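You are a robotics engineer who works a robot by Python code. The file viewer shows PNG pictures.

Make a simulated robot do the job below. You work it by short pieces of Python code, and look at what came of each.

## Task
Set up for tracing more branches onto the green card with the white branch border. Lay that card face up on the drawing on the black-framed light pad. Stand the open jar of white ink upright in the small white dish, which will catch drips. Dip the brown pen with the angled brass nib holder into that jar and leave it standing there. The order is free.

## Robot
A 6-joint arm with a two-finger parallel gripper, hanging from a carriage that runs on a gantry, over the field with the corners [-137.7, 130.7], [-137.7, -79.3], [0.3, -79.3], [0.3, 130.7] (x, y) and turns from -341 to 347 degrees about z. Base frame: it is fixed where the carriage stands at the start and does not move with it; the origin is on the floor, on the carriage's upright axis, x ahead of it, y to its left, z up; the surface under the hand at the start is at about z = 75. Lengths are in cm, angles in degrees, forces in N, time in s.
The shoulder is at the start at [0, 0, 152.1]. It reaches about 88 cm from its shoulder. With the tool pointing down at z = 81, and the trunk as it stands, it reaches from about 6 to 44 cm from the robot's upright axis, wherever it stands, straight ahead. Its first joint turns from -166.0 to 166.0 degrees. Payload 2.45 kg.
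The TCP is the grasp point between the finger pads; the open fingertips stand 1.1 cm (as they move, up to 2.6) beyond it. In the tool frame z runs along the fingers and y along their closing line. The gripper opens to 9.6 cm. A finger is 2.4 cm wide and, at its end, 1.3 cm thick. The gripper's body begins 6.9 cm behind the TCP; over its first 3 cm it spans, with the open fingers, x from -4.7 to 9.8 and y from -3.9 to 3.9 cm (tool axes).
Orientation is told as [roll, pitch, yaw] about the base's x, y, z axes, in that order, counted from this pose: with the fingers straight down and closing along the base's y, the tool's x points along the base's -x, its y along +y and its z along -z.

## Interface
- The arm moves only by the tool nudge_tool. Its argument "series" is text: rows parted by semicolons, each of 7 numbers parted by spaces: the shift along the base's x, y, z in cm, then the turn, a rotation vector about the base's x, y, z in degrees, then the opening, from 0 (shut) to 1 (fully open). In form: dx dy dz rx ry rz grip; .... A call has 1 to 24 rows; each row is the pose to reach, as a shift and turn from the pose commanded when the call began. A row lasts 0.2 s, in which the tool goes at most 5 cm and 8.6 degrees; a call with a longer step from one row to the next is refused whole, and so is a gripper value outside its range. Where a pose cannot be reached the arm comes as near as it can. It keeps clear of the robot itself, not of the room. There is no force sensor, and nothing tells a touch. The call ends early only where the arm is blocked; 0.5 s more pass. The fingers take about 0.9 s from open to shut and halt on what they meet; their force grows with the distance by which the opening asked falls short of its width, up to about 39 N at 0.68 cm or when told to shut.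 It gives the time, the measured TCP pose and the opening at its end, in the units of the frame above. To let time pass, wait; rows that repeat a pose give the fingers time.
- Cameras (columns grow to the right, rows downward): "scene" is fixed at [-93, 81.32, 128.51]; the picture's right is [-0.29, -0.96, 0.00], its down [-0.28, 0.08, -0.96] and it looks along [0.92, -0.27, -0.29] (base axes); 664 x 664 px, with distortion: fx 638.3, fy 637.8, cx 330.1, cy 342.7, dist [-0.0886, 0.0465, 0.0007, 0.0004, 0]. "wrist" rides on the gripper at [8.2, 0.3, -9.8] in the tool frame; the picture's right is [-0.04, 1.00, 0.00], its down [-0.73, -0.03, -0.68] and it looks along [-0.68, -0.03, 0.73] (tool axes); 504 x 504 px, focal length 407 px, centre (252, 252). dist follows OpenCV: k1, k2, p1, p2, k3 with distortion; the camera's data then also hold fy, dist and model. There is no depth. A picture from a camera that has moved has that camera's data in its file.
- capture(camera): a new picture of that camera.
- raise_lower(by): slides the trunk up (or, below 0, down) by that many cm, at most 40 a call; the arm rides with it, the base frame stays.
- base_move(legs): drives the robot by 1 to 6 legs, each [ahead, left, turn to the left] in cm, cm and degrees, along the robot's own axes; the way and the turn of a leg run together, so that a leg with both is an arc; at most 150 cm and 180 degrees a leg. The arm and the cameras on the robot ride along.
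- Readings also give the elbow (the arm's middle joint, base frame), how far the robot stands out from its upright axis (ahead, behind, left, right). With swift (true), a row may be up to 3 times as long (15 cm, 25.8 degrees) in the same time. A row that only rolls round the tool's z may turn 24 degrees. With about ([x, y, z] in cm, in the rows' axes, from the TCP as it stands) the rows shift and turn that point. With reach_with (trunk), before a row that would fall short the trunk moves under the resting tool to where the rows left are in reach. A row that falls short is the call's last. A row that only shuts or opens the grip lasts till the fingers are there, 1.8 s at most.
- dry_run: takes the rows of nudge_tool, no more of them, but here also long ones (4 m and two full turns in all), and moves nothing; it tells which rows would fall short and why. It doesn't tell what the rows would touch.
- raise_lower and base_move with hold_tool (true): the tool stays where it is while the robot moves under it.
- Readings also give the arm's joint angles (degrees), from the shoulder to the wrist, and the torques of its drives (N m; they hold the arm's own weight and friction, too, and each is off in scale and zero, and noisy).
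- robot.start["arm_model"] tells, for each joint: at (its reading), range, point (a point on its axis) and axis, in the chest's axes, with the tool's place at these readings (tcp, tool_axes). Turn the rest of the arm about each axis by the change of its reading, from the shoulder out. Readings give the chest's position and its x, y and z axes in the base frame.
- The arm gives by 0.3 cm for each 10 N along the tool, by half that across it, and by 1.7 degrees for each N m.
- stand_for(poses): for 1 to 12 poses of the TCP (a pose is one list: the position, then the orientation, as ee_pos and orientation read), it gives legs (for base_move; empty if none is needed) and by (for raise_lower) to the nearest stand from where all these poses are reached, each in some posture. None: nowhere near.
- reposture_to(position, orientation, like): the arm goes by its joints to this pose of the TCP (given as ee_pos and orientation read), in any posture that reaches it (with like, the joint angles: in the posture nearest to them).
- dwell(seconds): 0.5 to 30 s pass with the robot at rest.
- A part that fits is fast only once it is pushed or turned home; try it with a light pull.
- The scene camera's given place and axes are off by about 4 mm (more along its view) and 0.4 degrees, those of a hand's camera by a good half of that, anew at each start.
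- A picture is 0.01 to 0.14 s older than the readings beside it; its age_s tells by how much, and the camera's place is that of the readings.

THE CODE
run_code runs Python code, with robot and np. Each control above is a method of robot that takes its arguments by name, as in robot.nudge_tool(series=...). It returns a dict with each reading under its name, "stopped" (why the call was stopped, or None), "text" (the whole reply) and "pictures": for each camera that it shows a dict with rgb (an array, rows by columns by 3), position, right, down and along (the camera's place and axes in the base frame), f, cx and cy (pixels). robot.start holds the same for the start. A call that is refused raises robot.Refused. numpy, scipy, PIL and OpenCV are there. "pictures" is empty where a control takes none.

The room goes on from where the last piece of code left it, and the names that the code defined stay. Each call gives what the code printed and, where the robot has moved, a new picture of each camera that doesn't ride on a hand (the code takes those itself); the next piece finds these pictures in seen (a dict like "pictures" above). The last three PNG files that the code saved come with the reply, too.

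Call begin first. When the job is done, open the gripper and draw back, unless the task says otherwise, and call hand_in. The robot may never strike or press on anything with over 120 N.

Request:
begin()

```text
The code runs in /workdir/runs/start0.
t: 0.0
ee_pos: [14.07, 40.94, 101.2]
orientation: [0.0, 0.0, 0.0]
grip_width: 9.59
joint angles: [-70.9, 15.5, 0.0, 89.6, 0.0, -105.1, 70.9]
joint torques: [0.34, 13.52, 0.72, 7.36, 0.04, -0.01, 0.03]
elbow: [4.51, 12.44, 119.18]
trunk travel left (down, up): [-47.5, 12.7]
robot x, y, heading: [-0.23, 0.05, 0.2]
stands out: [32.4, 9.4, 47.8, 9.4]
chest position: [-0.05, 0.07, 152.06]
chest axes: [[1.0, 0.0, 0.0], [0.0, 1.0, 0.0], [0.0, 0.0, 1.0]]
at 0 s; pictures: scene
```

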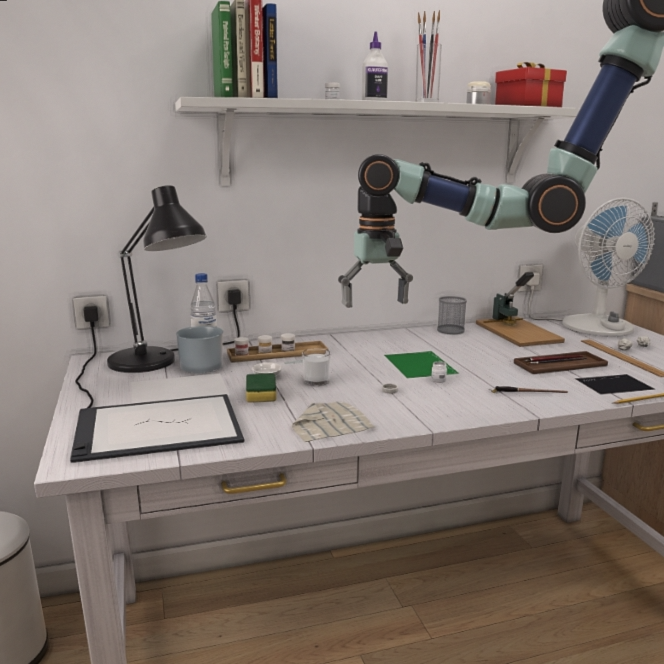

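```python
from PIL import Image
import cv2, json
print(robot.start.keys())
print(robot.start['arm_model'])
r=robot.capture(camera='wrist')
print(r['text'])
p=r['pictures']['wrist']
print({k:v for k,v in p.items() if k!='rgb'})
Image.fromarray(p['rgb']).resize((1008,1008),Image.LANCZOS).save('w.png')
s=robot.start['pictures']['scene']
print({k:v for k,v in s.items() if k!='rgb'})
Image.fromarray(s['rgb'][270:470,330:664]).resize((334*4,800),Image.LANCZOS).save('s1.png')
Image.fromarray(s['rgb'][270:470,50:384]).resize((334*4,800),Image.LANCZOS).save('s2.png')
```

```text
dict_keys(['stopped', 'text', 't', 'ee_pos', 'orientation', 'grip_width', 'joint angles', 'joint torques', 'elbow', 'trunk travel left (down, up)', 'robot x, y, heading', 'stands out', 'chest position', 'chest axes', 'pictures', 'arm_model'])
{'at': [-70.94, 15.46, 0.0, 89.65, 0.0, -105.1, 70.94], 'range': [[-164.0, 164.0], [-66.0, 124.0], [0.0, 0.0], [2.0, 147.0], [-164.0, 164.0], [-115.0, 55.0], [-172.0, 172.0]], 'point': [[0.0, 0.0, 10.09], [0.0, 0.0, 0.0], [0.92, 2.68, -10.23], [4.23, 12.24, -33.15], [7.6, 22.02, -34.13], [14.12, 40.88, -28.74], [14.12, 40.88, -35.74]], 'axis': [[0.0, 0.0, -1.0], [0.9452, -0.3265, 0.0], [0.0, 0.0, 0.0], [0.9452, -0.3265, 0.0], [0.3152, 0.9125, 0.2606], [0.9452, -0.3265, 0.0], [0.0, 0.0, -1.0]], 'slides': [False, False, False, False, False, False, False], 'tcp': [14.12, 40.88, -50.9], 'tool_axes': [[-1.0, -0.0001, 0.0], [-0.0001, 1.0, 0.0], [0.0, 0.0, -1.0]]}
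taken
{'position': array([  5.86,  41.16, 111.01]), 'right': array([0.0401, 0.9992, 0.    ]), 'down': array([ 0.7333, -0.0294,  0.6793]), 'along': array([ 0.6787, -0.0272, -0.7339]), 'f': 407.2, 'cx': 252.0, 'cy': 252.0, 'age_s': 0.045}
{'position': array([-93.  ,  81.32, 128.51]), 'right': array([-0.2871, -0.9579,  0.    ]), 'down': array([-0.2788,  0.0836, -0.9567]), 'along': array([ 0.9164, -0.2747, -0.2911]), 'f': 638.3, 'cx': 330.1, 'cy': 342.7, 'fy': 637.8, 'dist': array([-0.0886,  0.0465,  0.0007,  0.0004,  0.    ]), 'model': 'radial', 'age_s': 0.027}
at 0 s; pictures: w.png, s1.png, s2.png
```

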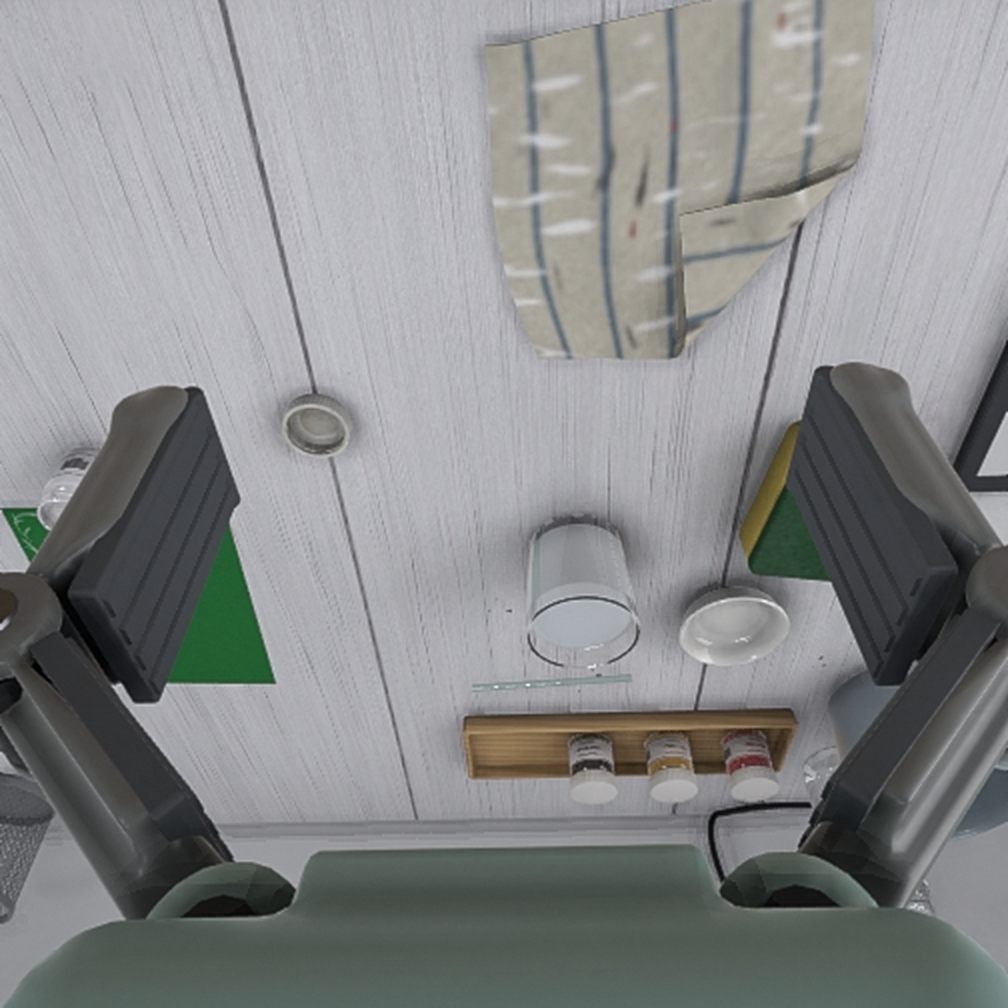

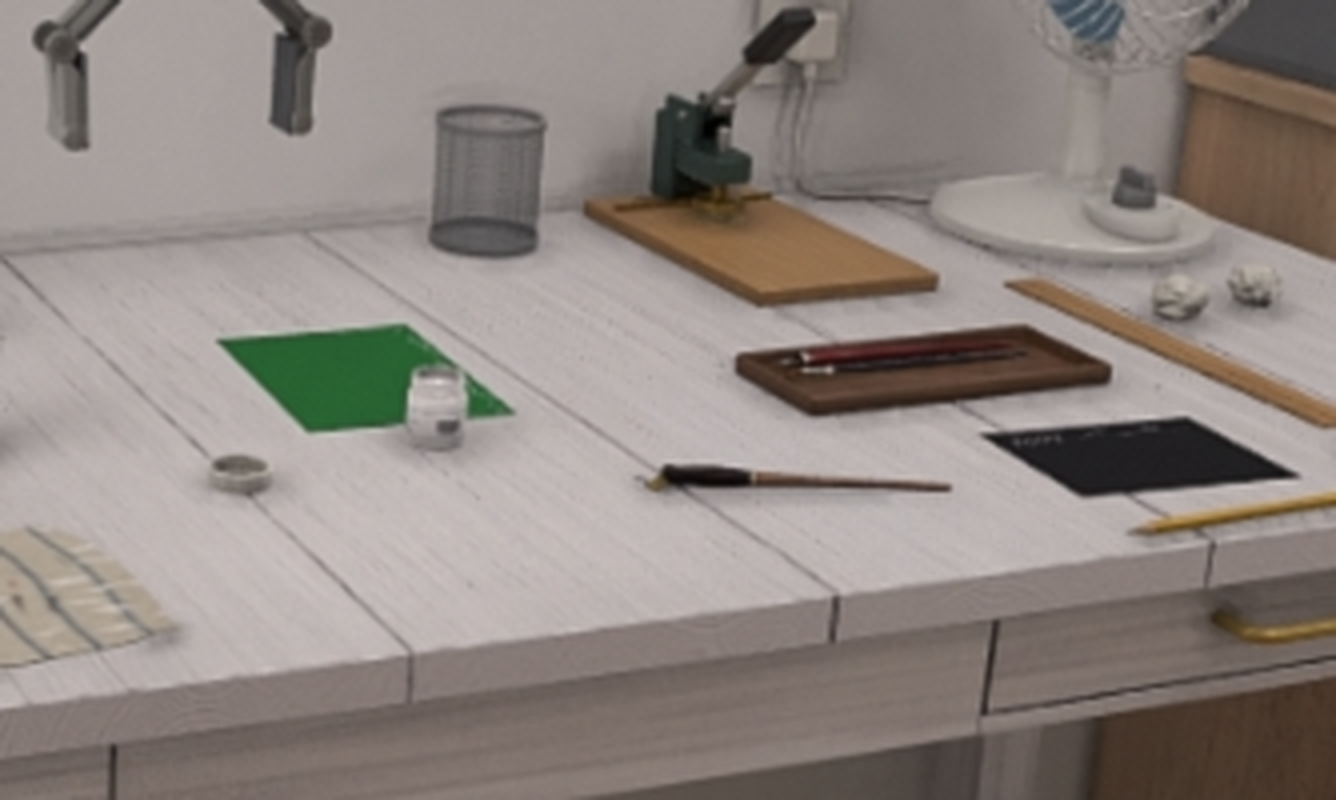

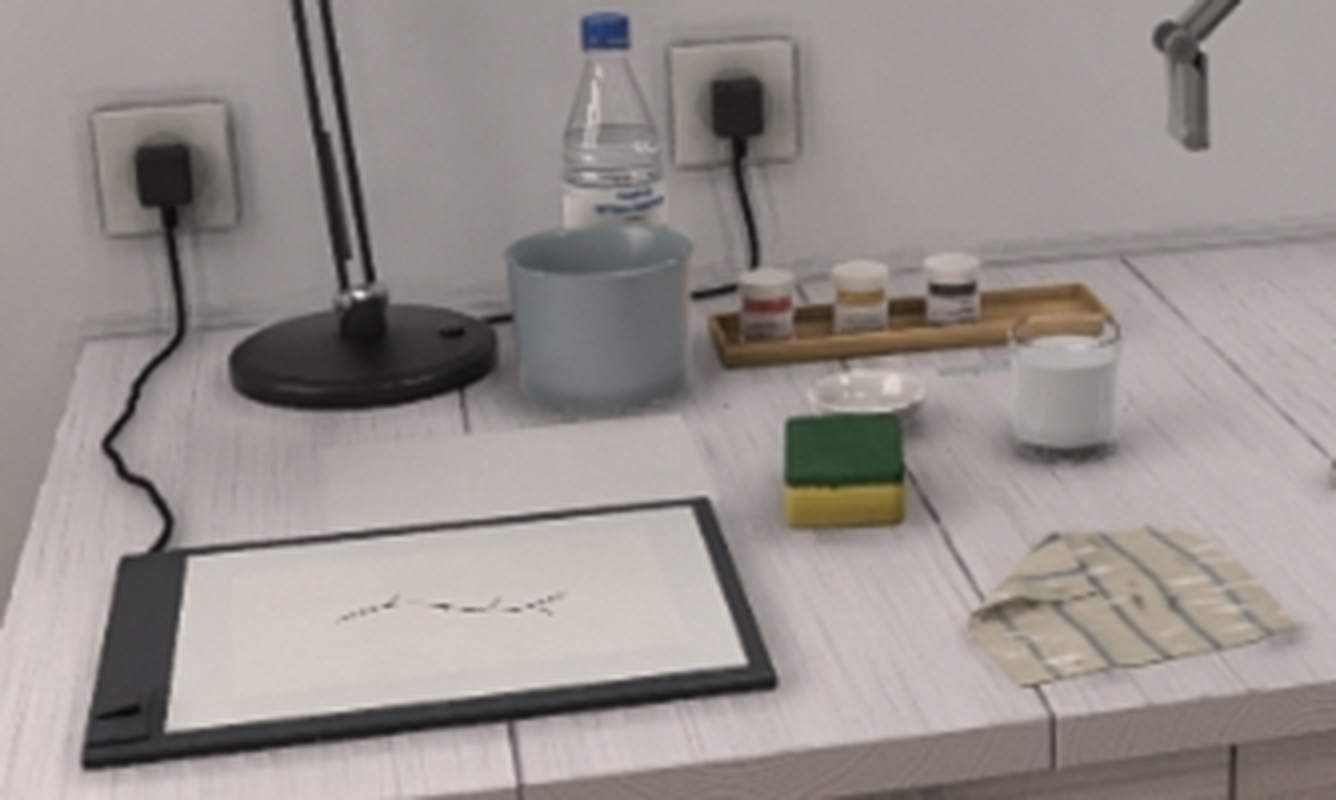

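```python
from scipy.spatial.transform import Rotation as Rot
np.set_printoptions(precision=2,suppress=True,linewidth=160)
def ray(p,u,v):
    if 'dist' in p and p.get('dist') is not None:
        K=np.array([[p['f'],0,p['cx']],[0,p.get('fy',p['f']),p['cy']],[0,0,1]])
        x,y=cv2.undistortPoints(np.array([[[u,v]]],float),K,np.array(p['dist'],float))[0,0]
    else:
        x=(u-p['cx'])/p['f']; y=(v-p['cy'])/p['f']
    d=np.array(p['along'])+x*np.array(p['right'])+y*np.array(p['down'])
    return np.array(p['position'],float),d/np.linalg.norm(d)
def bp(p,u,v,z=75.0):
    o,d=ray(p,u,v); return o+d*(z-o[2])/d[2]
def proj(p,X):
    X=np.atleast_2d(np.array(X,float))-np.array(p['position'])
    c=np.stack([X@p['right'],X@p['down'],X@p['along']],1)
    x=c[:,0]/c[:,2]; y=c[:,1]/c[:,2]
    if 'dist' in p:
        k1,k2,p1,p2,k3=p['dist']; r2=x*x+y*y; f=1+k1*r2+k2*r2**2+k3*r2**3
        x,y=x*f+2*p1*x*y+p2*(r2+2*x*x), y*f+p1*(r2+2*y*y)+2*p2*x*y
    return np.stack([p['cx']+p['f']*x,p['cy']+p.get('fy',p['f'])*y],1)
def tri(obs):
    A=np.zeros((3,3));b=np.zeros(3);rs=[]
    for p,u,v in obs:
        o,d=ray(p,u,v);M=np.eye(3)-np.outer(d,d);A+=M;b+=M@o;rs.append((o,M))
    X=np.linalg.solve(A,b)
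    return X,np.array([np.linalg.norm(M@(X-o)) for o,M in rs])
S0=robot.start['pictures']['scene']; W0=p
def s1(u,v): return (330+(u+.5)/4-.5,270+(v+.5)/4-.5)
def s2(u,v): return (50+(u+.5)/4-.5,270+(v+.5)/4-.5)
for n,uv in dict(c1=s1(218,341),c2=s1(408,324),c3=s1(516,412),c4=s1(308,432),jar=s1(436,440),lid=s1(240,483),nib=s1(640,482),penend=s1(950,490),edge1=s1(410,652),edge2=s1(834,595),edge3=s1(1210,542),edge0=s2(512,722),
   pad1=s2(84,768),pad2=s2(776,686),pad3=s2(710,500),pad4=s2(120,558),dish=s2(866,410),glass=s2(1064,445),dr1=s2(338,620),dr2=s2(566,595),wall=s1(305,232)).items():
    print(n,bp(S0,*uv))
print(tri([(S0,*s1(218,341)),(W0,275/2,683/2)]))
print(tri([(S0,*s1(240,466)),(W0,316/2,428/2)]))
print(tri([(S0,*s2(866,390)),(W0,734/2,630/2)]))
```

```text
c1 [60.38 20.05 75.  ]
c2 [60.15  6.03 75.  ]
c3 [41.57  7.4  75.  ]
c4 [41.99 21.34 75.  ]
jar [38.42 14.45 75.  ]
lid [35.17 28.52 75.  ]
nib [28.52  6.18 75.  ]
penend [ 22.02 -10.49  75.  ]
edge1 [11.26 29.06 75.  ]
edge2 [11.02  4.82 75.  ]
edge3 [ 10.93 -19.51  75.  ]
edge0 [17.74 77.78 75.  ]
pad1 [18.28 96.85 75.  ]
pad2 [18.14 65.3  75.  ]
pad3 [43.26 64.96 75.  ]
pad4 [43.67 97.07 75.  ]
dish [55.8  53.43 75.  ]
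glass [46.19 43.23 75.  ]
dr1 [31.95 85.59 75.  ]
dr2 [31.93 74.05 75.  ]
wall [84.18  3.48 75.  ]
(array([53.32, 23.01, 77.49]), array([0.12, 0.12]))
(array([30.82, 30.46, 77.85]), array([0.1, 0.1]))
(array([47.87, 54.52, 78.66]), array([0.53, 0.53]))
at 0 s; pictures: none, as the robot has not moved
```

```python
R0=np.diag([-1.,1,-1])
def RofO(o): return Rot.from_euler('xyz',o,degrees=True).as_matrix()@R0
def OofR(R): return Rot.from_matrix(R@R0.T).as_euler('xyz',degrees=True)
class St: pass
st=St(); st.r=robot.start; st.P=np.array(robot.start['ee_pos'],float); st.R=RofO(robot.start['orientation']); st.g=1.0
def upd(r,sync=False):
    st.r=r
    if sync:
        st.P=np.array(r['ee_pos'],float); st.R=RofO(r['orientation'])
def show(r=None):
    r=r or st.r
    print('t',r['t'],'pos',r['ee_pos'],'ori',r['orientation'],'w',r['grip_width'],'stop',r['stopped'],'\n   q',r['joint angles'],'tq',r['joint torques'],'base',r['robot x, y, heading'],'chest',r['chest position'])
def rows_for(poses):
    out=[]
    for P,R,g in poses:
        d=np.array(P)-st.P; rv=Rot.from_matrix(R@st.R.T).as_rotvec(degrees=True)
        out.append(' '.join('%.3f'%x for x in [*d,*rv,g]))
    return '; '.join(out)
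def interp(P0,Ra,P1,Rb,g,step=3.0,rstep=6.0,ease=True):
    P0=np.array(P0,float);P1=np.array(P1,float)
    rv=Rot.from_matrix(Rb@Ra.T).as_rotvec(degrees=True)
    n=max(1,int(np.ceil(max(np.linalg.norm(P1-P0)/step,np.linalg.norm(rv)/rstep)-1e-6)))
    if ease and n>=3:
        w=np.ones(n+2); w[0]=w[-1]=0.33; w[1]=w[-2]=0.67; ts=np.cumsum(w)/w.sum()
    else: ts=np.arange(1,n+1)/n
    return [(P0+(P1-P0)*t,Rot.from_rotvec(rv*t,degrees=True).as_matrix()@Ra,g) for t in ts]
def run(poses,**kw):
    for i in range(0,len(poses),24):
        ch=poses[i:i+24]
        r=robot.nudge_tool(series=rows_for(ch),**kw)
        st.P=np.array(ch[-1][0],float); st.R=ch[-1][1]; st.g=ch[-1][2]
        upd(r)
        err=np.linalg.norm(np.array(r['ee_pos'])-st.P)
        if r['stopped'] or err>1.0:
            print('!!',r['stopped'],err,r['text'][:600]); 
            if r['stopped']: upd(r,True)
            return r
    return r
def go(P=None,o=None,R=None,g=None,step=3.0,rstep=6.0,**kw):
    P=st.P if P is None else P
    R=(st.R if o is None else RofO(o)) if R is None else R
    g=st.g if g is None else g
    return run(interp(st.P,st.R,P,R,g,step,rstep),**kw)
def dry(P,o=None,R=None,n=6):
    R=(st.R if o is None else RofO(o)) if R is None else R
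    rv=Rot.from_matrix(R@st.R.T).as_rotvec(degrees=True)
    ps=[(st.P+(np.array(P)-st.P)*t,Rot.from_rotvec(rv*t,degrees=True).as_matrix()@st.R,st.g) for t in np.arange(1,n+1)/n]
    return robot.dry_run(series=rows_for(ps))['text']
def base(dx,dy,dth=0,hold=False):
    r=robot.base_move(legs=[[dx,dy,dth]],hold_tool=hold) if hold else robot.base_move(legs=[[dx,dy,dth]])
    upd(r,True); 
    if r['stopped']: print('!!',r['text'])
    return r
def trunk(by,hold=False):
    r=robot.raise_lower(by=by,hold_tool=hold) if hold else robot.raise_lower(by=by)
    upd(r,True)
    if r['stopped']: print('!!',r['text'])
    return r
PIC={}
def cap(name,cam='wrist',save=True,sc=2):
    p=robot.capture(camera=cam)['pictures'][cam]; p['ee']=(np.array(st.r['ee_pos']),RofO(st.r['orientation'])); PIC[name]=p
    if save: Image.fromarray(p['rgb']).resize((p['rgb'].shape[1]*sc,p['rgb'].shape[0]*sc),Image.LANCZOS).save(name+'.png')
    return p
def crop(p,u0,v0,u1,v1,sc,name):
    Image.fromarray(p['rgb'][v0:v1,u0:u1]).resize(((u1-u0)*sc,(v1-v0)*sc),Image.BICUBIC).save(name+'.png')
PIC['w0']=W0
print(dry([25,14,101]))
print(dry([25,14,101],[0,20,0]))
go([25,14,101]); show(); cap('a1')
```

```text
every row is in reach
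would fall short: row 4, 5, 6 (row 4: joint 5 at its end (1 is at the shoulder); short by 2.4 cm and 2.0 degrees; the last pose is in reach with the trunk moved by 5.0 cm; with reach_with the robot looks for a place from which the rows are in reach)
t 2.8 pos [25.07, 13.79, 101.02] ori [0.1, 0.1, 0.0] w 9.59 stop None 
   q [-28.9, -7.9, 0.0, 117.2, 0.2, -109.3, 29.0] tq [-0.24, 6.11, 0.73, 6.99, -0.01, 0.06, 0.06] base [-0.23, 0.05, 0.2] chest [-0.05, 0.07, 152.06]
at 3 s; pictures: scene, a1.png
```

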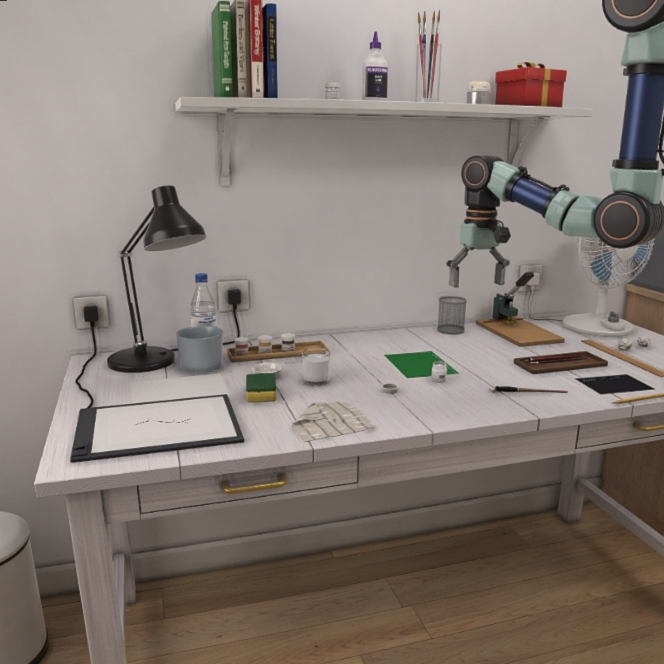

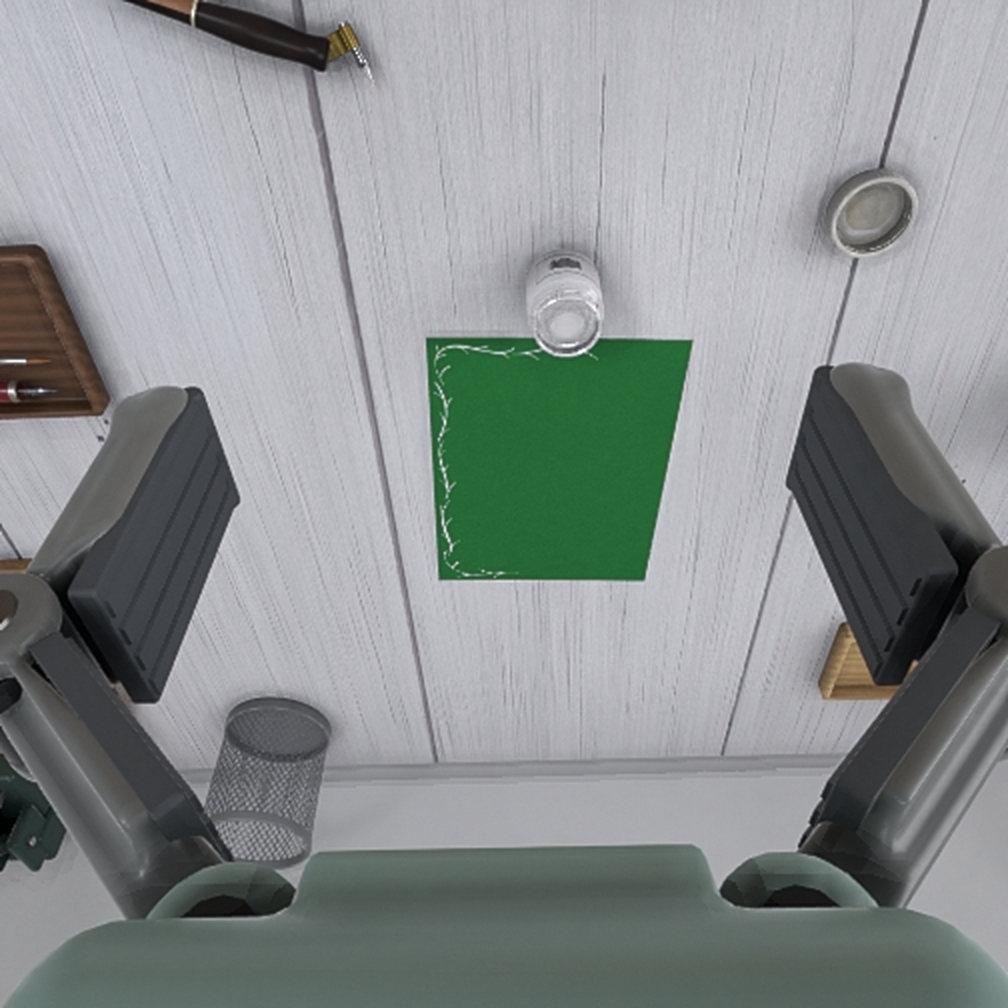

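```python
A1=PIC['a1']
h=lambda u,v:((u+.5)/2-.5,(v+.5)/2-.5)
print(tri([(A1,*h(644,580)),(W0,*h(275,683))]))
print(tri([(A1,*h(872,212)),(W0,*h(316,428))]))
for uv in [(426,338),(693,340),(644,580),(439,579)]: print(bp(A1,*h(*uv)))
go([14,-3,98]); show(); cap('a2')
go([25,0,92]); show(); cap('a3')
go([30,22,92]); show(); cap('a4')
```

```text
(array([56.85, 21.81, 75.12]), array([0.11, 0.11]))
(array([32.39, 29.89, 75.84]), array([0.05, 0.05]))
[38.44  9.51 75.  ]
[39.13 22.99 75.  ]
[57.15 21.88 75.  ]
[56.46  8.45 75.  ]
t 5.0 pos [14.07, -2.94, 98.11] ori [0.1, 0.0, 0.0] w 9.59 stop None 
   q [12.4, -33.1, 0.0, 129.6, 0.2, -96.4, -12.4] tq [0.17, -1.87, 0.81, 7.65, -0.05, 0.05, 0.04] base [-0.23, 0.05, 0.2] chest [-0.06, 0.07, 152.06]
t 6.8 pos [24.99, -0.04, 91.98] ori [0.0, 0.1, 0.0] w 9.59 stop None 
   q [0.2, -14.7, 0.0, 106.4, 0.0, -91.9, -0.2] tq [0.81, 3.22, 0.73, 7.61, 0.11, 0.05, -0.01] base [-0.23, 0.05, 0.2] chest [-0.05, 0.07, 152.06]
t 9.2 pos [29.91, 22.01, 92.07] ori [-0.1, 0.0, 0.0] w 9.59 stop None 
   q [-36.4, 4.9, 0.0, 86.3, -0.1, -91.3, 36.4] tq [0.99, 9.53, 0.8, 7.51, 0.12, -0.06, 0.0] base [-0.23, 0.05, 0.2] chest [-0.05, 0.07, 152.06]
at 9 s; pictures: scene, a2.png, a3.png, a4.png
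```

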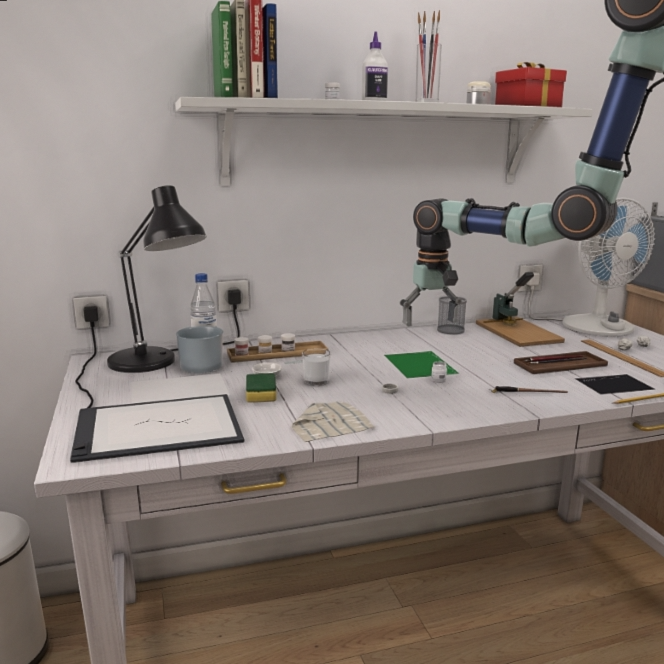

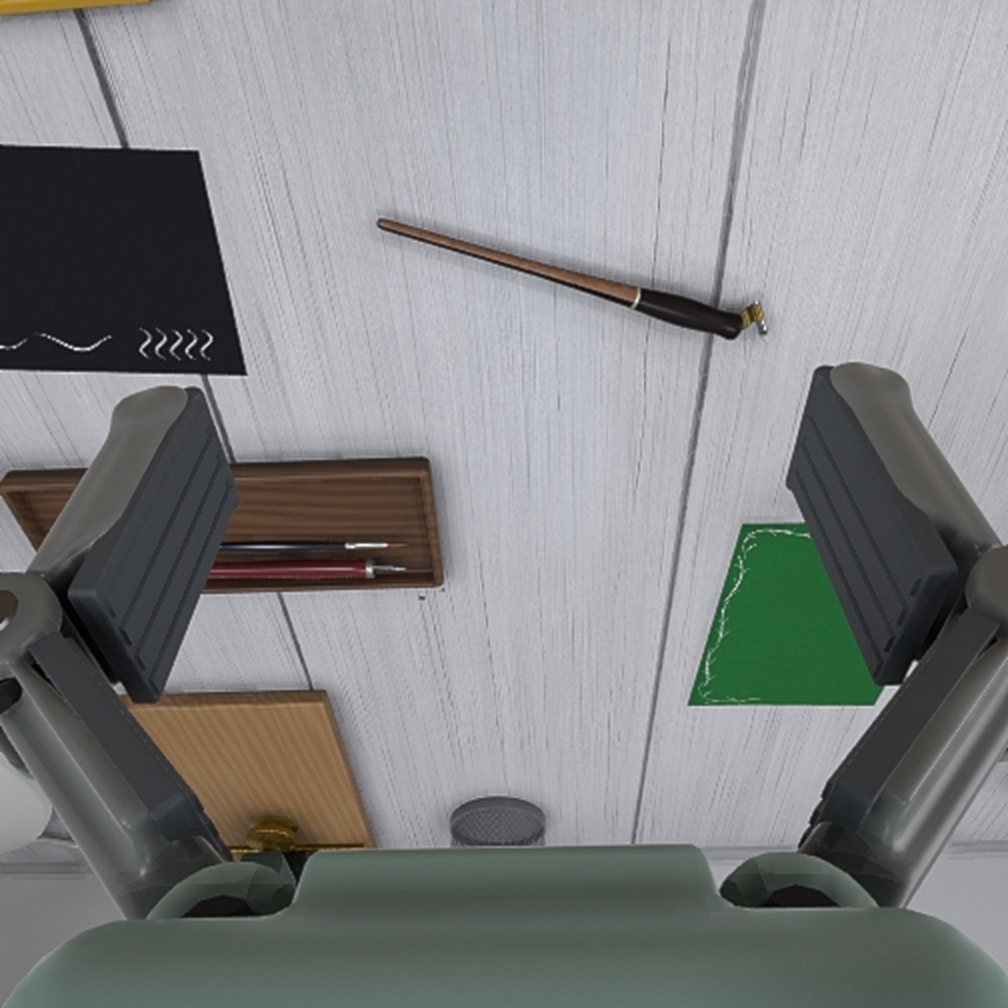

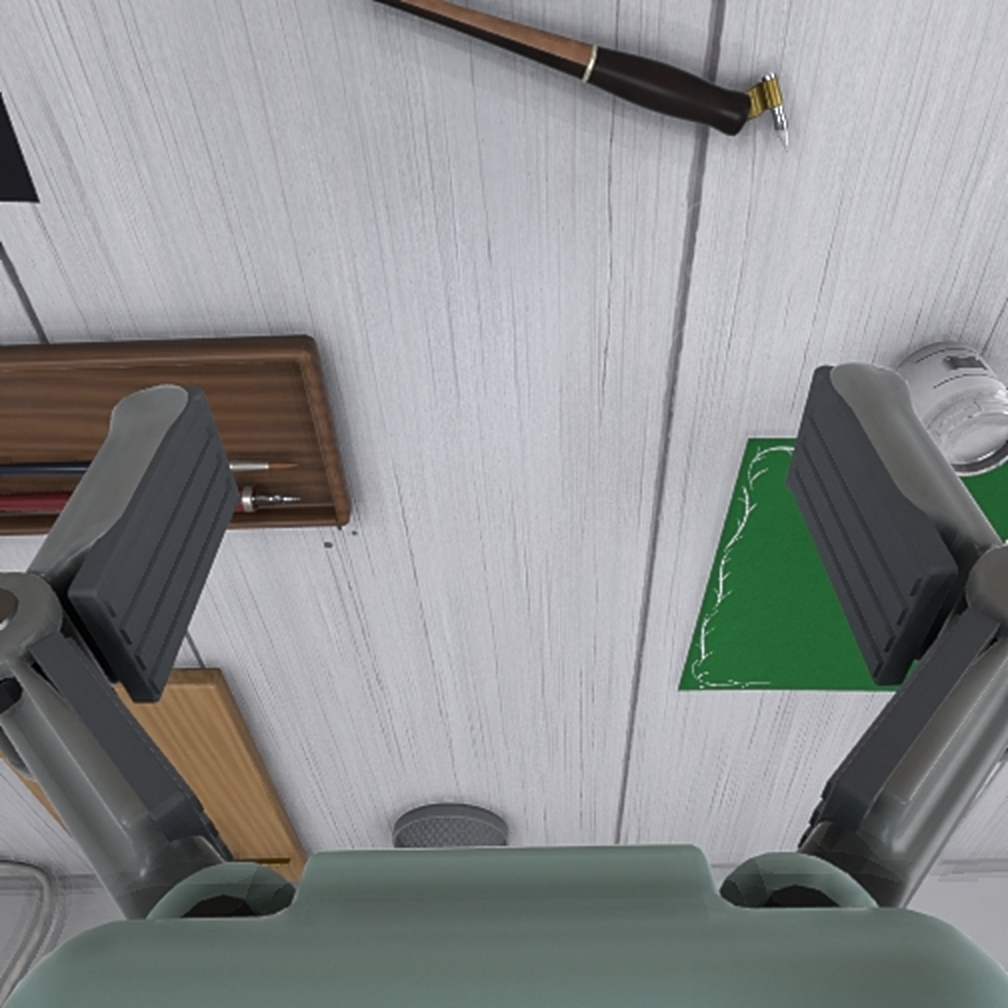

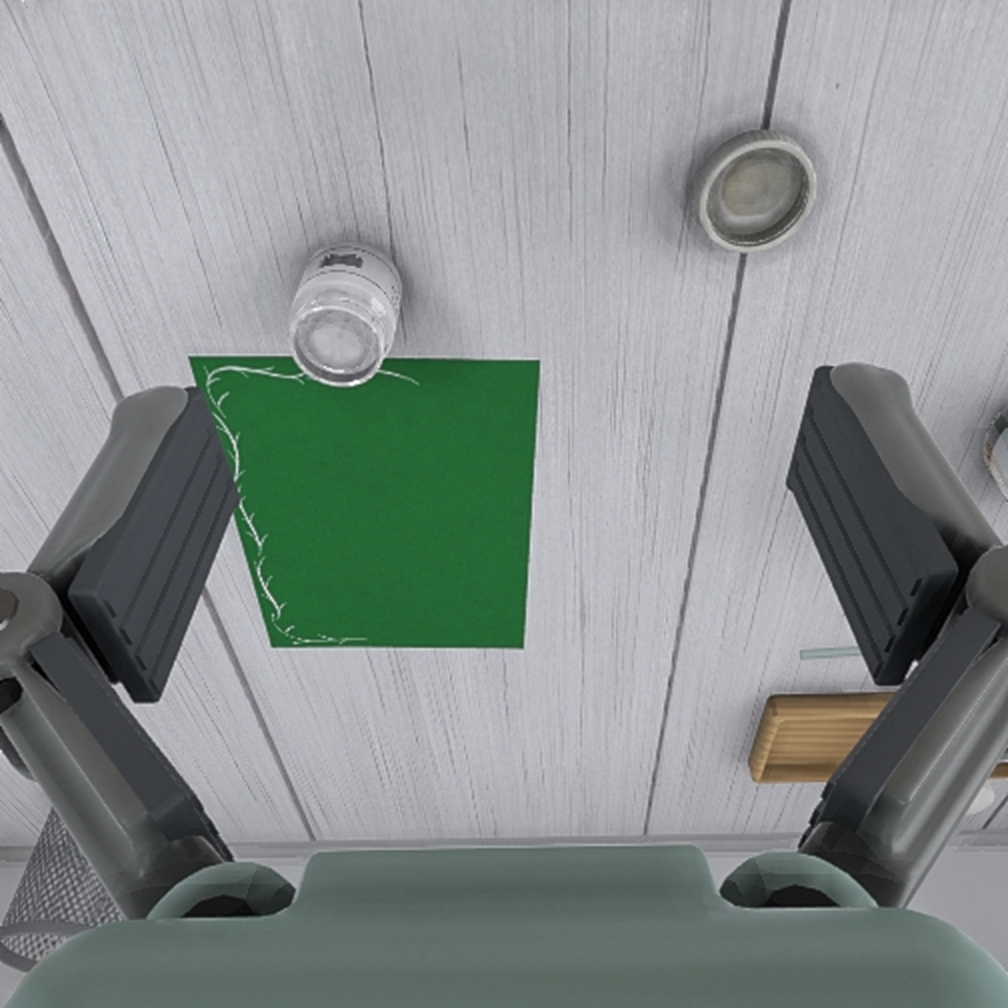

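```python
print(dry([42,2,92],[0,0,80]))
go([40,0,93],[0,0,70],rstep=7); show(); cap('a5')
go([37,15,93],[0,0,0],rstep=7)
go([36,30,93],[0,0,-70],rstep=7); show(); cap('a6')
go([27,15.5,85],[0,0,0],rstep=7); show(); cap('a7')
```

```text
every row is in reach
t 12.1 pos [40.11, -0.13, 93.0] ori [-0.2, -0.2, 70.1] w 9.59 stop None 
   q [0.2, 9.7, 0.0, 82.1, 0.1, -91.6, -70.3] tq [-0.15, 11.99, 0.79, 7.2, -0.11, -0.03, 0.05] base [-0.23, 0.05, 0.2] chest [-0.05, 0.07, 152.06]
t 17.9 pos [35.97, 29.97, 93.22] ori [0.1, -0.2, -70.2] w 9.59 stop None 
   q [-39.9, 22.2, 0.0, 64.3, -0.1, -86.4, 110.0] tq [-0.02, 15.42, 0.66, 7.01, -0.06, -0.09, 0.02] base [-0.23, 0.05, 0.2] chest [-0.05, 0.07, 152.06]
t 20.8 pos [27.05, 15.42, 85.01] ori [0.0, 0.0, 0.0] w 9.59 stop None 
   q [-29.8, -2.7, 0.0, 81.8, -0.1, -79.0, 29.8] tq [-0.25, 7.76, 0.73, 6.55, -0.08, -0.13, 0.06] base [-0.23, 0.05, 0.2] chest [-0.05, 0.07, 152.06]
at 21 s; pictures: scene, a5.png, a6.png, a7.png
```

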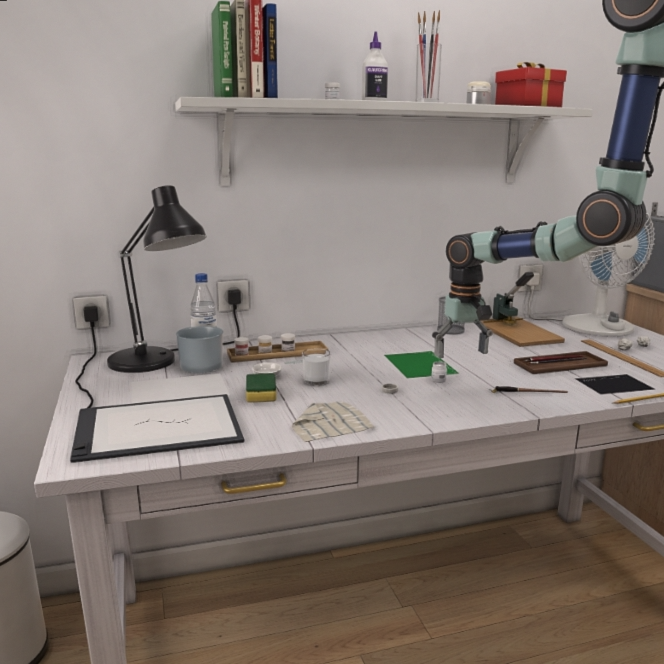

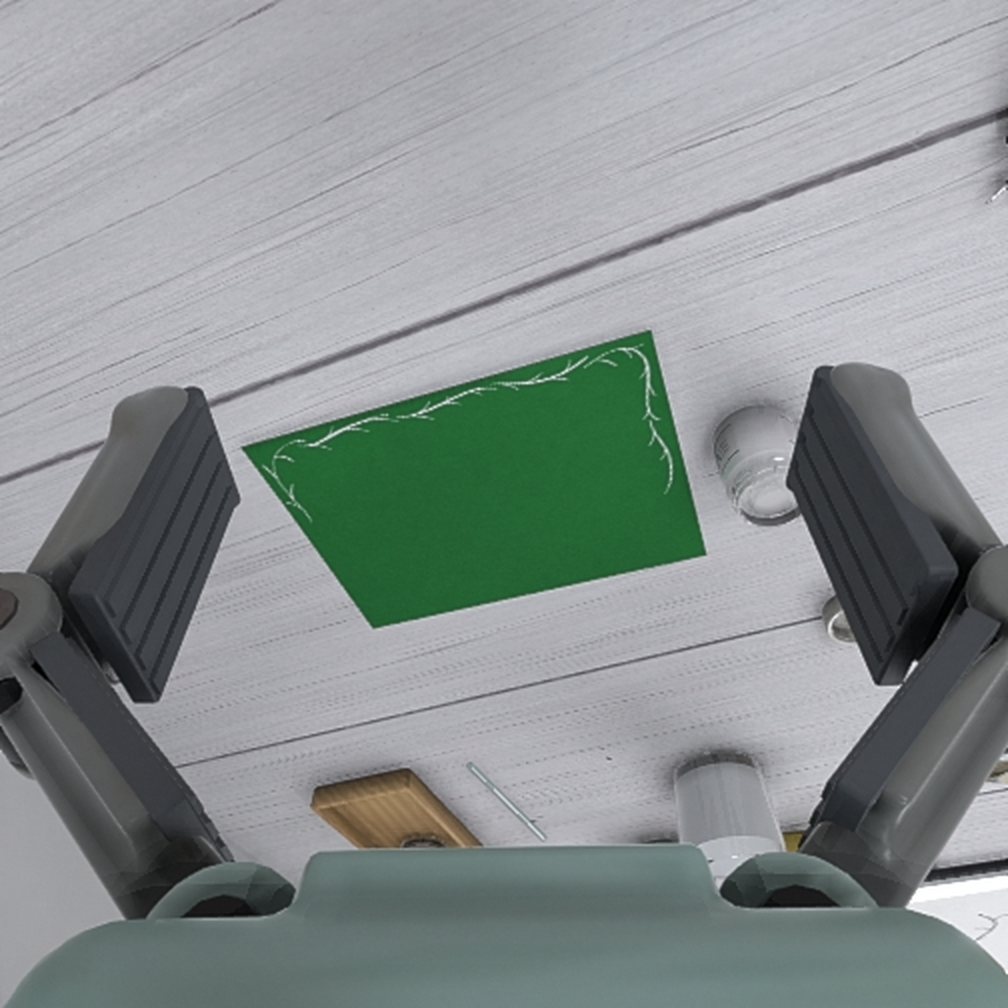

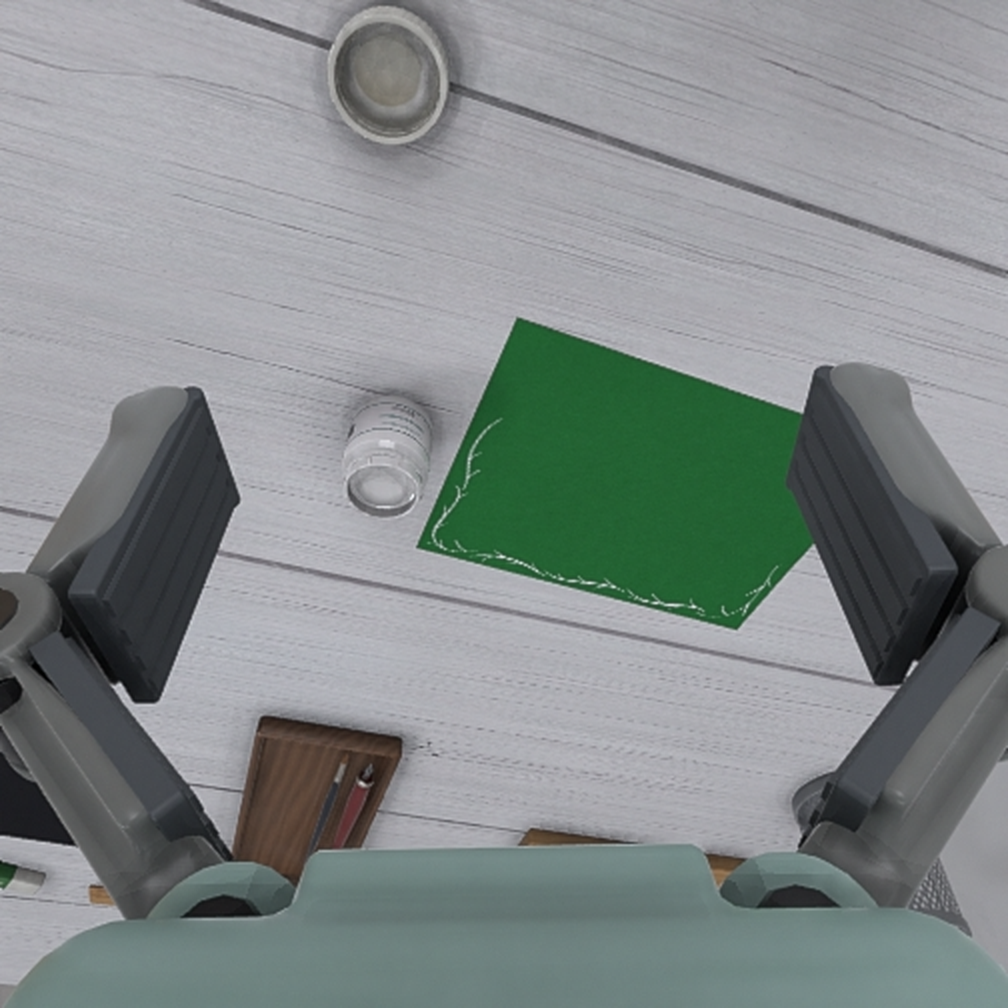

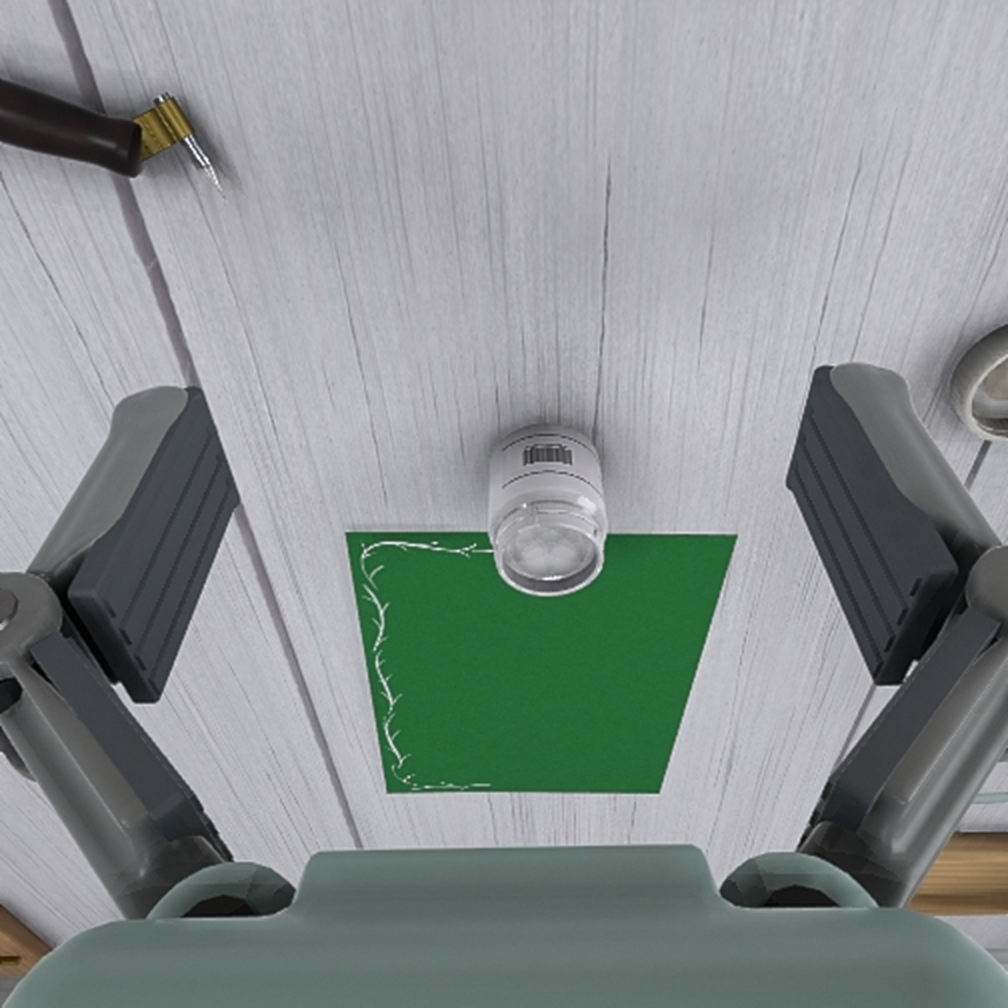

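```python
from scipy.optimize import least_squares
from scipy.ndimage import map_coordinates
obs={'a1':{0:(426,338),1:(693,340),2:(644,580),3:(439,579)},
'a2':{0:(743,523),3:(688,705)},'a3':{0:(749,437),3:(678,690)},
'a4':{0:(188,356),1:(540,360),2:(524,649),3:(272,647)},
'a5':{0:(651,330),1:(706,555),2:(374,629),3:(241,447)},
'a6':{0:(416,547),1:(517,317),3:(738,630)},
'a7':{0:(345,531),1:(737,535),2:(660,794),3:(387,793)},'w0':{2:(275,683)}}
W0['ee']=(np.array(robot.start['ee_pos']),RofO(robot.start['orientation']))
def corr(p,x):
    q=dict(p); M=np.stack([p['right'],p['down'],p['along']],1)
    M2=M@Rot.from_rotvec(x[3:6],degrees=True).as_matrix()
    q['position']=p['position']+M@x[:3]; q['right'],q['down'],q['along']=M2.T
    return q
def res(x):
    C=x[6:].reshape(4,3); out=[]
    for n,o in obs.items():
        q=corr(PIC[n],x)
        for i,uv in o.items(): out+=list(proj(q,C[i])[0]-np.array(h(*uv)))
    return np.r_[np.array(out)/0.7,x[:3]/0.25,x[3:6]/0.25]
x0=np.r_[np.zeros(6),np.array([[38.44,9.51,75],[39.13,22.99,75],[57.15,21.88,75],[56.46,8.45,75]]).ravel()]
print(np.std(res(x0)))
sol=least_squares(res,x0); print(sol.x[:6]); print(sol.x[6:].reshape(4,3)); print(sol.fun*0.7)
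CX=sol.x[:6].copy()
C=lambda n: corr(PIC[n],CX)
print(tri([(C('a1'),*h(567,326)),(C('a4'),*h(338,345)),(C('a6'),*h(383,488)),(C('a7'),*h(549,556))]))
crop(PIC['a7'],220,195,330,315,8,'j1'); crop(PIC['a6'],150,180,240,275,10,'j2'); crop(PIC['a7'],0,20,130,120,8,'n1')
```

```text
2.4126958105607663
[-0.05 -0.06 -0.03  0.2   0.07 -0.2 ]
[[38.03  9.52 75.03]
 [38.8  22.94 74.86]
 [56.71 21.91 74.93]
 [56.16  8.54 74.92]]
[ 0.06 -1.46 -0.13 -1.08  0.27 -0.58  0.31 -0.27  0.38  0.42  0.18  0.33 -0.34 -0.05 -0.02 -0.21  0.03 -0.23  0.19 -0.06 -0.21 -0.14  0.24  0.14 -0.73  0.25
 -0.47  0.22  0.01  0.03 -0.48 -0.15 -0.12  0.89  0.33  0.86 -0.62  0.35  0.37  0.11  0.42 -0.16 -0.32  0.22  0.33 -0.08  0.44  0.5  -0.14 -0.16 -0.07  0.55
  0.18 -0.57]
(array([35.45, 16.32, 78.87]), array([0.09, 0.  , 0.1 , 0.04]))
at 21 s; pictures: j1.png, j2.png, n1.png
```

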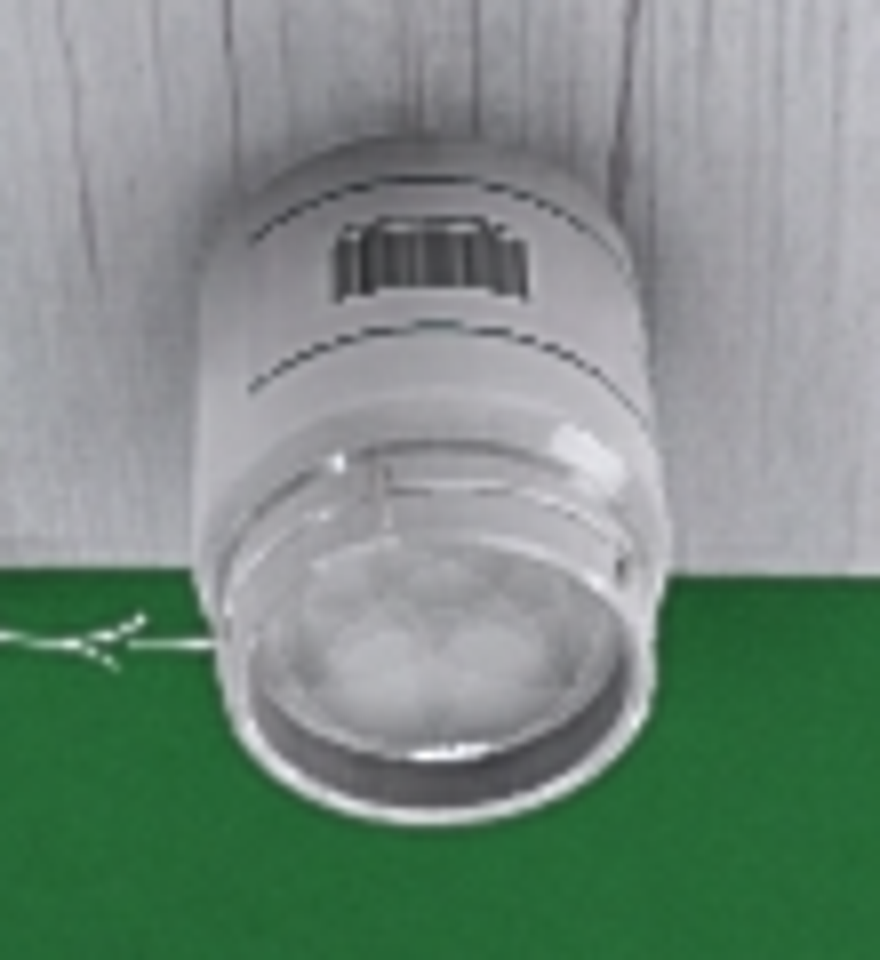

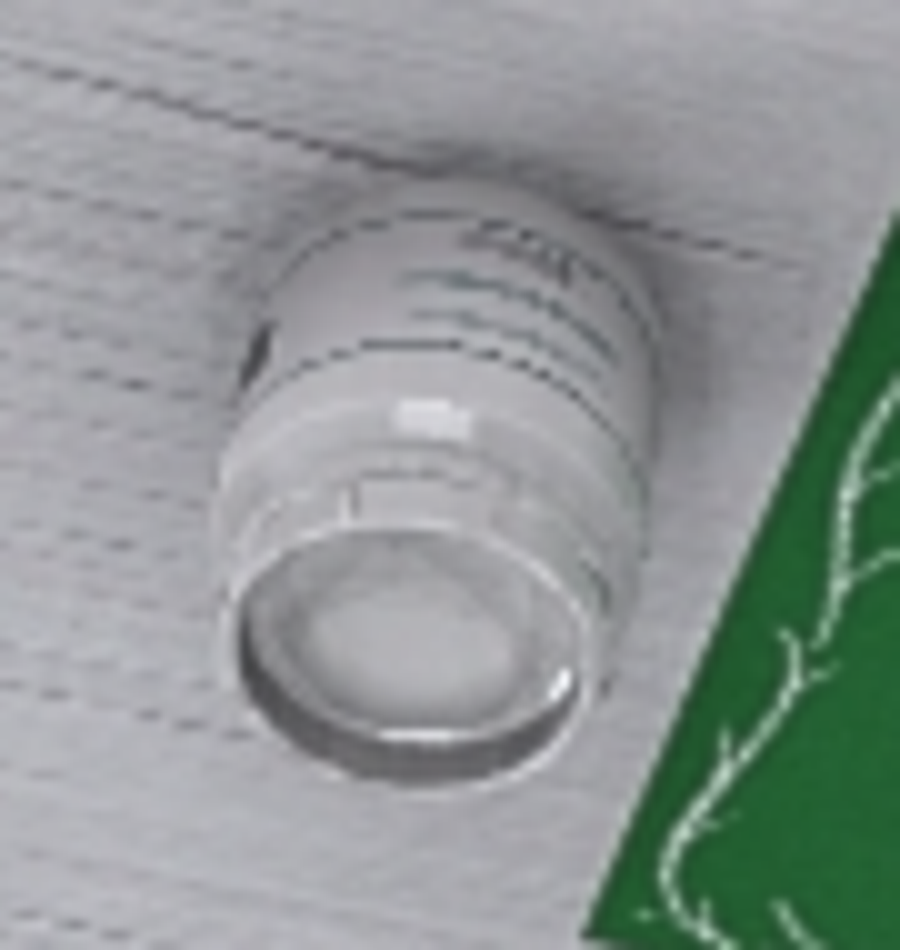

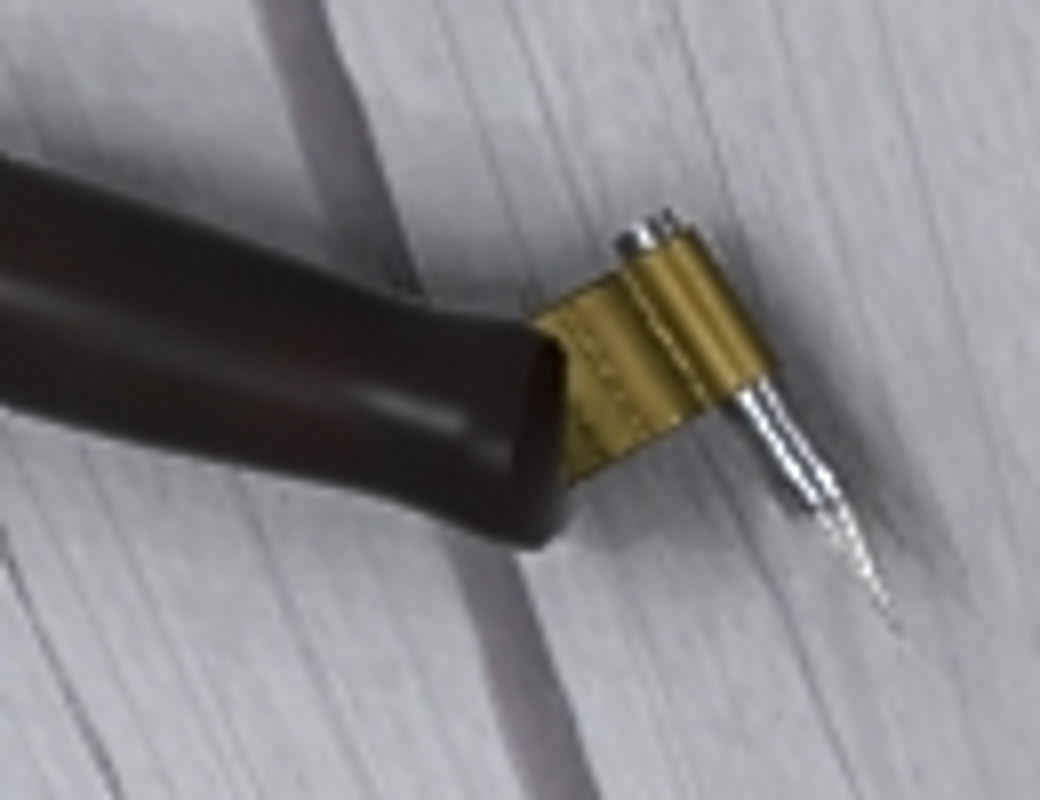

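```python
def cp(u0,v0,sc): return lambda u,v:(u0+(u+.5)/sc-.5,v0+(v+.5)/sc-.5)
def fitcirc(obs,x0,fixz=None):
    def res(x):
        z=x[2] if fixz is None else fixz
        return np.array([np.linalg.norm(bp(p,u,v,z)[:2]-x[:2])-x[3] for p,u,v in obs]+[0 if fixz is None else (x[2]-z)])
    s=least_squares(res,x0); return s.x,np.std(s.fun)
f=cp(220,195,8); g_=cp(150,180,10)
inner=[(C('a7'),*f(*uv)) for uv in [(246,675),(300,767),(430,806),(560,773),(628,670),(580,578),(440,536),(310,574)]]+[(C('a6'),*g_(*uv)) for uv in [(238,635),(285,555),(400,530),(520,565),(583,665),(545,748),(430,783),(300,742)]]
print('inner',fitcirc(inner,[35.4,16.3,79,1.4]))
outer=[(C('a7'),*f(*uv)) for uv in [(222,675),(280,780),(430,828),(570,793),(655,680)]]+[(C('a6'),*g_(*uv)) for uv in [(222,635),(280,542),(400,517),(530,552),(600,665),(555,760),(430,798),(290,755)]]
print('outer',fitcirc(outer,[35.4,16.3,79,1.4]))
def overlay(p,curves,name,box=None,sc=2):
    u0,v0,u1,v1=box or (0,0,p['rgb'].shape[1],p['rgb'].shape[0])
    im=np.array(Image.fromarray(p['rgb'][v0:v1,u0:u1]).resize(((u1-u0)*sc,(v1-v0)*sc),Image.BICUBIC))
    cols=[(255,0,0),(0,0,255),(255,160,0),(255,0,255),(0,200,200)]
    for i,c in enumerate(curves):
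        uv=(proj(p,c)-[u0,v0]+.5)*sc-.5
        if len(uv)==1: cv2.circle(im,tuple(int(round(a)) for a in uv[0]),4,cols[i%5],1)
        else: cv2.polylines(im,[np.round(uv).astype(np.int32)],False,cols[i%5],1,cv2.LINE_AA)
    Image.fromarray(im).save(name+'.png')
def circ(x,y,z,r):
    t=np.linspace(0,2*np.pi,60); return np.stack([x+r*np.cos(t),y+r*np.sin(t),z+0*t],1)
J,_=fitcirc(inner,[35.4,16.3,79,1.4])
overlay(C('a7'),[circ(*J),circ(J[0],J[1],75,1.8),circ(J[0],J[1],78,1.8)],'j1',(220,195,330,315),8)
n_=cp(0,20,8)
print('tip',tri([(C('a7'),*n_(903,635)),(C('a3'),*h(787,149)),(C('a1'),*h(373,83))]))
print('back',tri([(C('a7'),*n_(645,225)),(C('a3'),*h(769,73)),(C('a1'),*h(346,22)),(C('a2'),*h(756,301))]))
print('front',tri([(C('a7'),*n_(540,435)),(C('a3'),*h(743,114)),(C('a1'),*h(326,54)),(C('a2'),*h(739,326))]))
print('ring',tri([(C('a3'),*h(590,63)),(C('a1'),*h(195,12)),(C('a2'),*h(637,298))]))
print('end',bp(C('a2'),*h(377,223),75.3))
crop(PIC['a2'],180,95,400,185,6,'n2')
```

```text
inner (array([35.38, 16.32, 79.02,  1.35]), np.float64(0.03756286222978805))
outer (array([35.38, 16.34, 79.06,  1.51]), np.float64(0.05010022480037239))
tip (array([26.24,  8.67, 75.61]), array([0.08, 0.05, 0.04]))
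back (array([24.1 ,  7.79, 75.2 ]), array([0.08, 0.03, 0.07, 0.07]))
front (array([25.02,  7.03, 75.79]), array([0.04, 0.05, 0.05, 0.1 ]))
ring (array([23.45,  2.38, 75.73]), array([0.05, 0.05, 0.06]))
end [19.79 -8.54 75.3 ]
at 21 s; pictures: j1.png, n2.png
```

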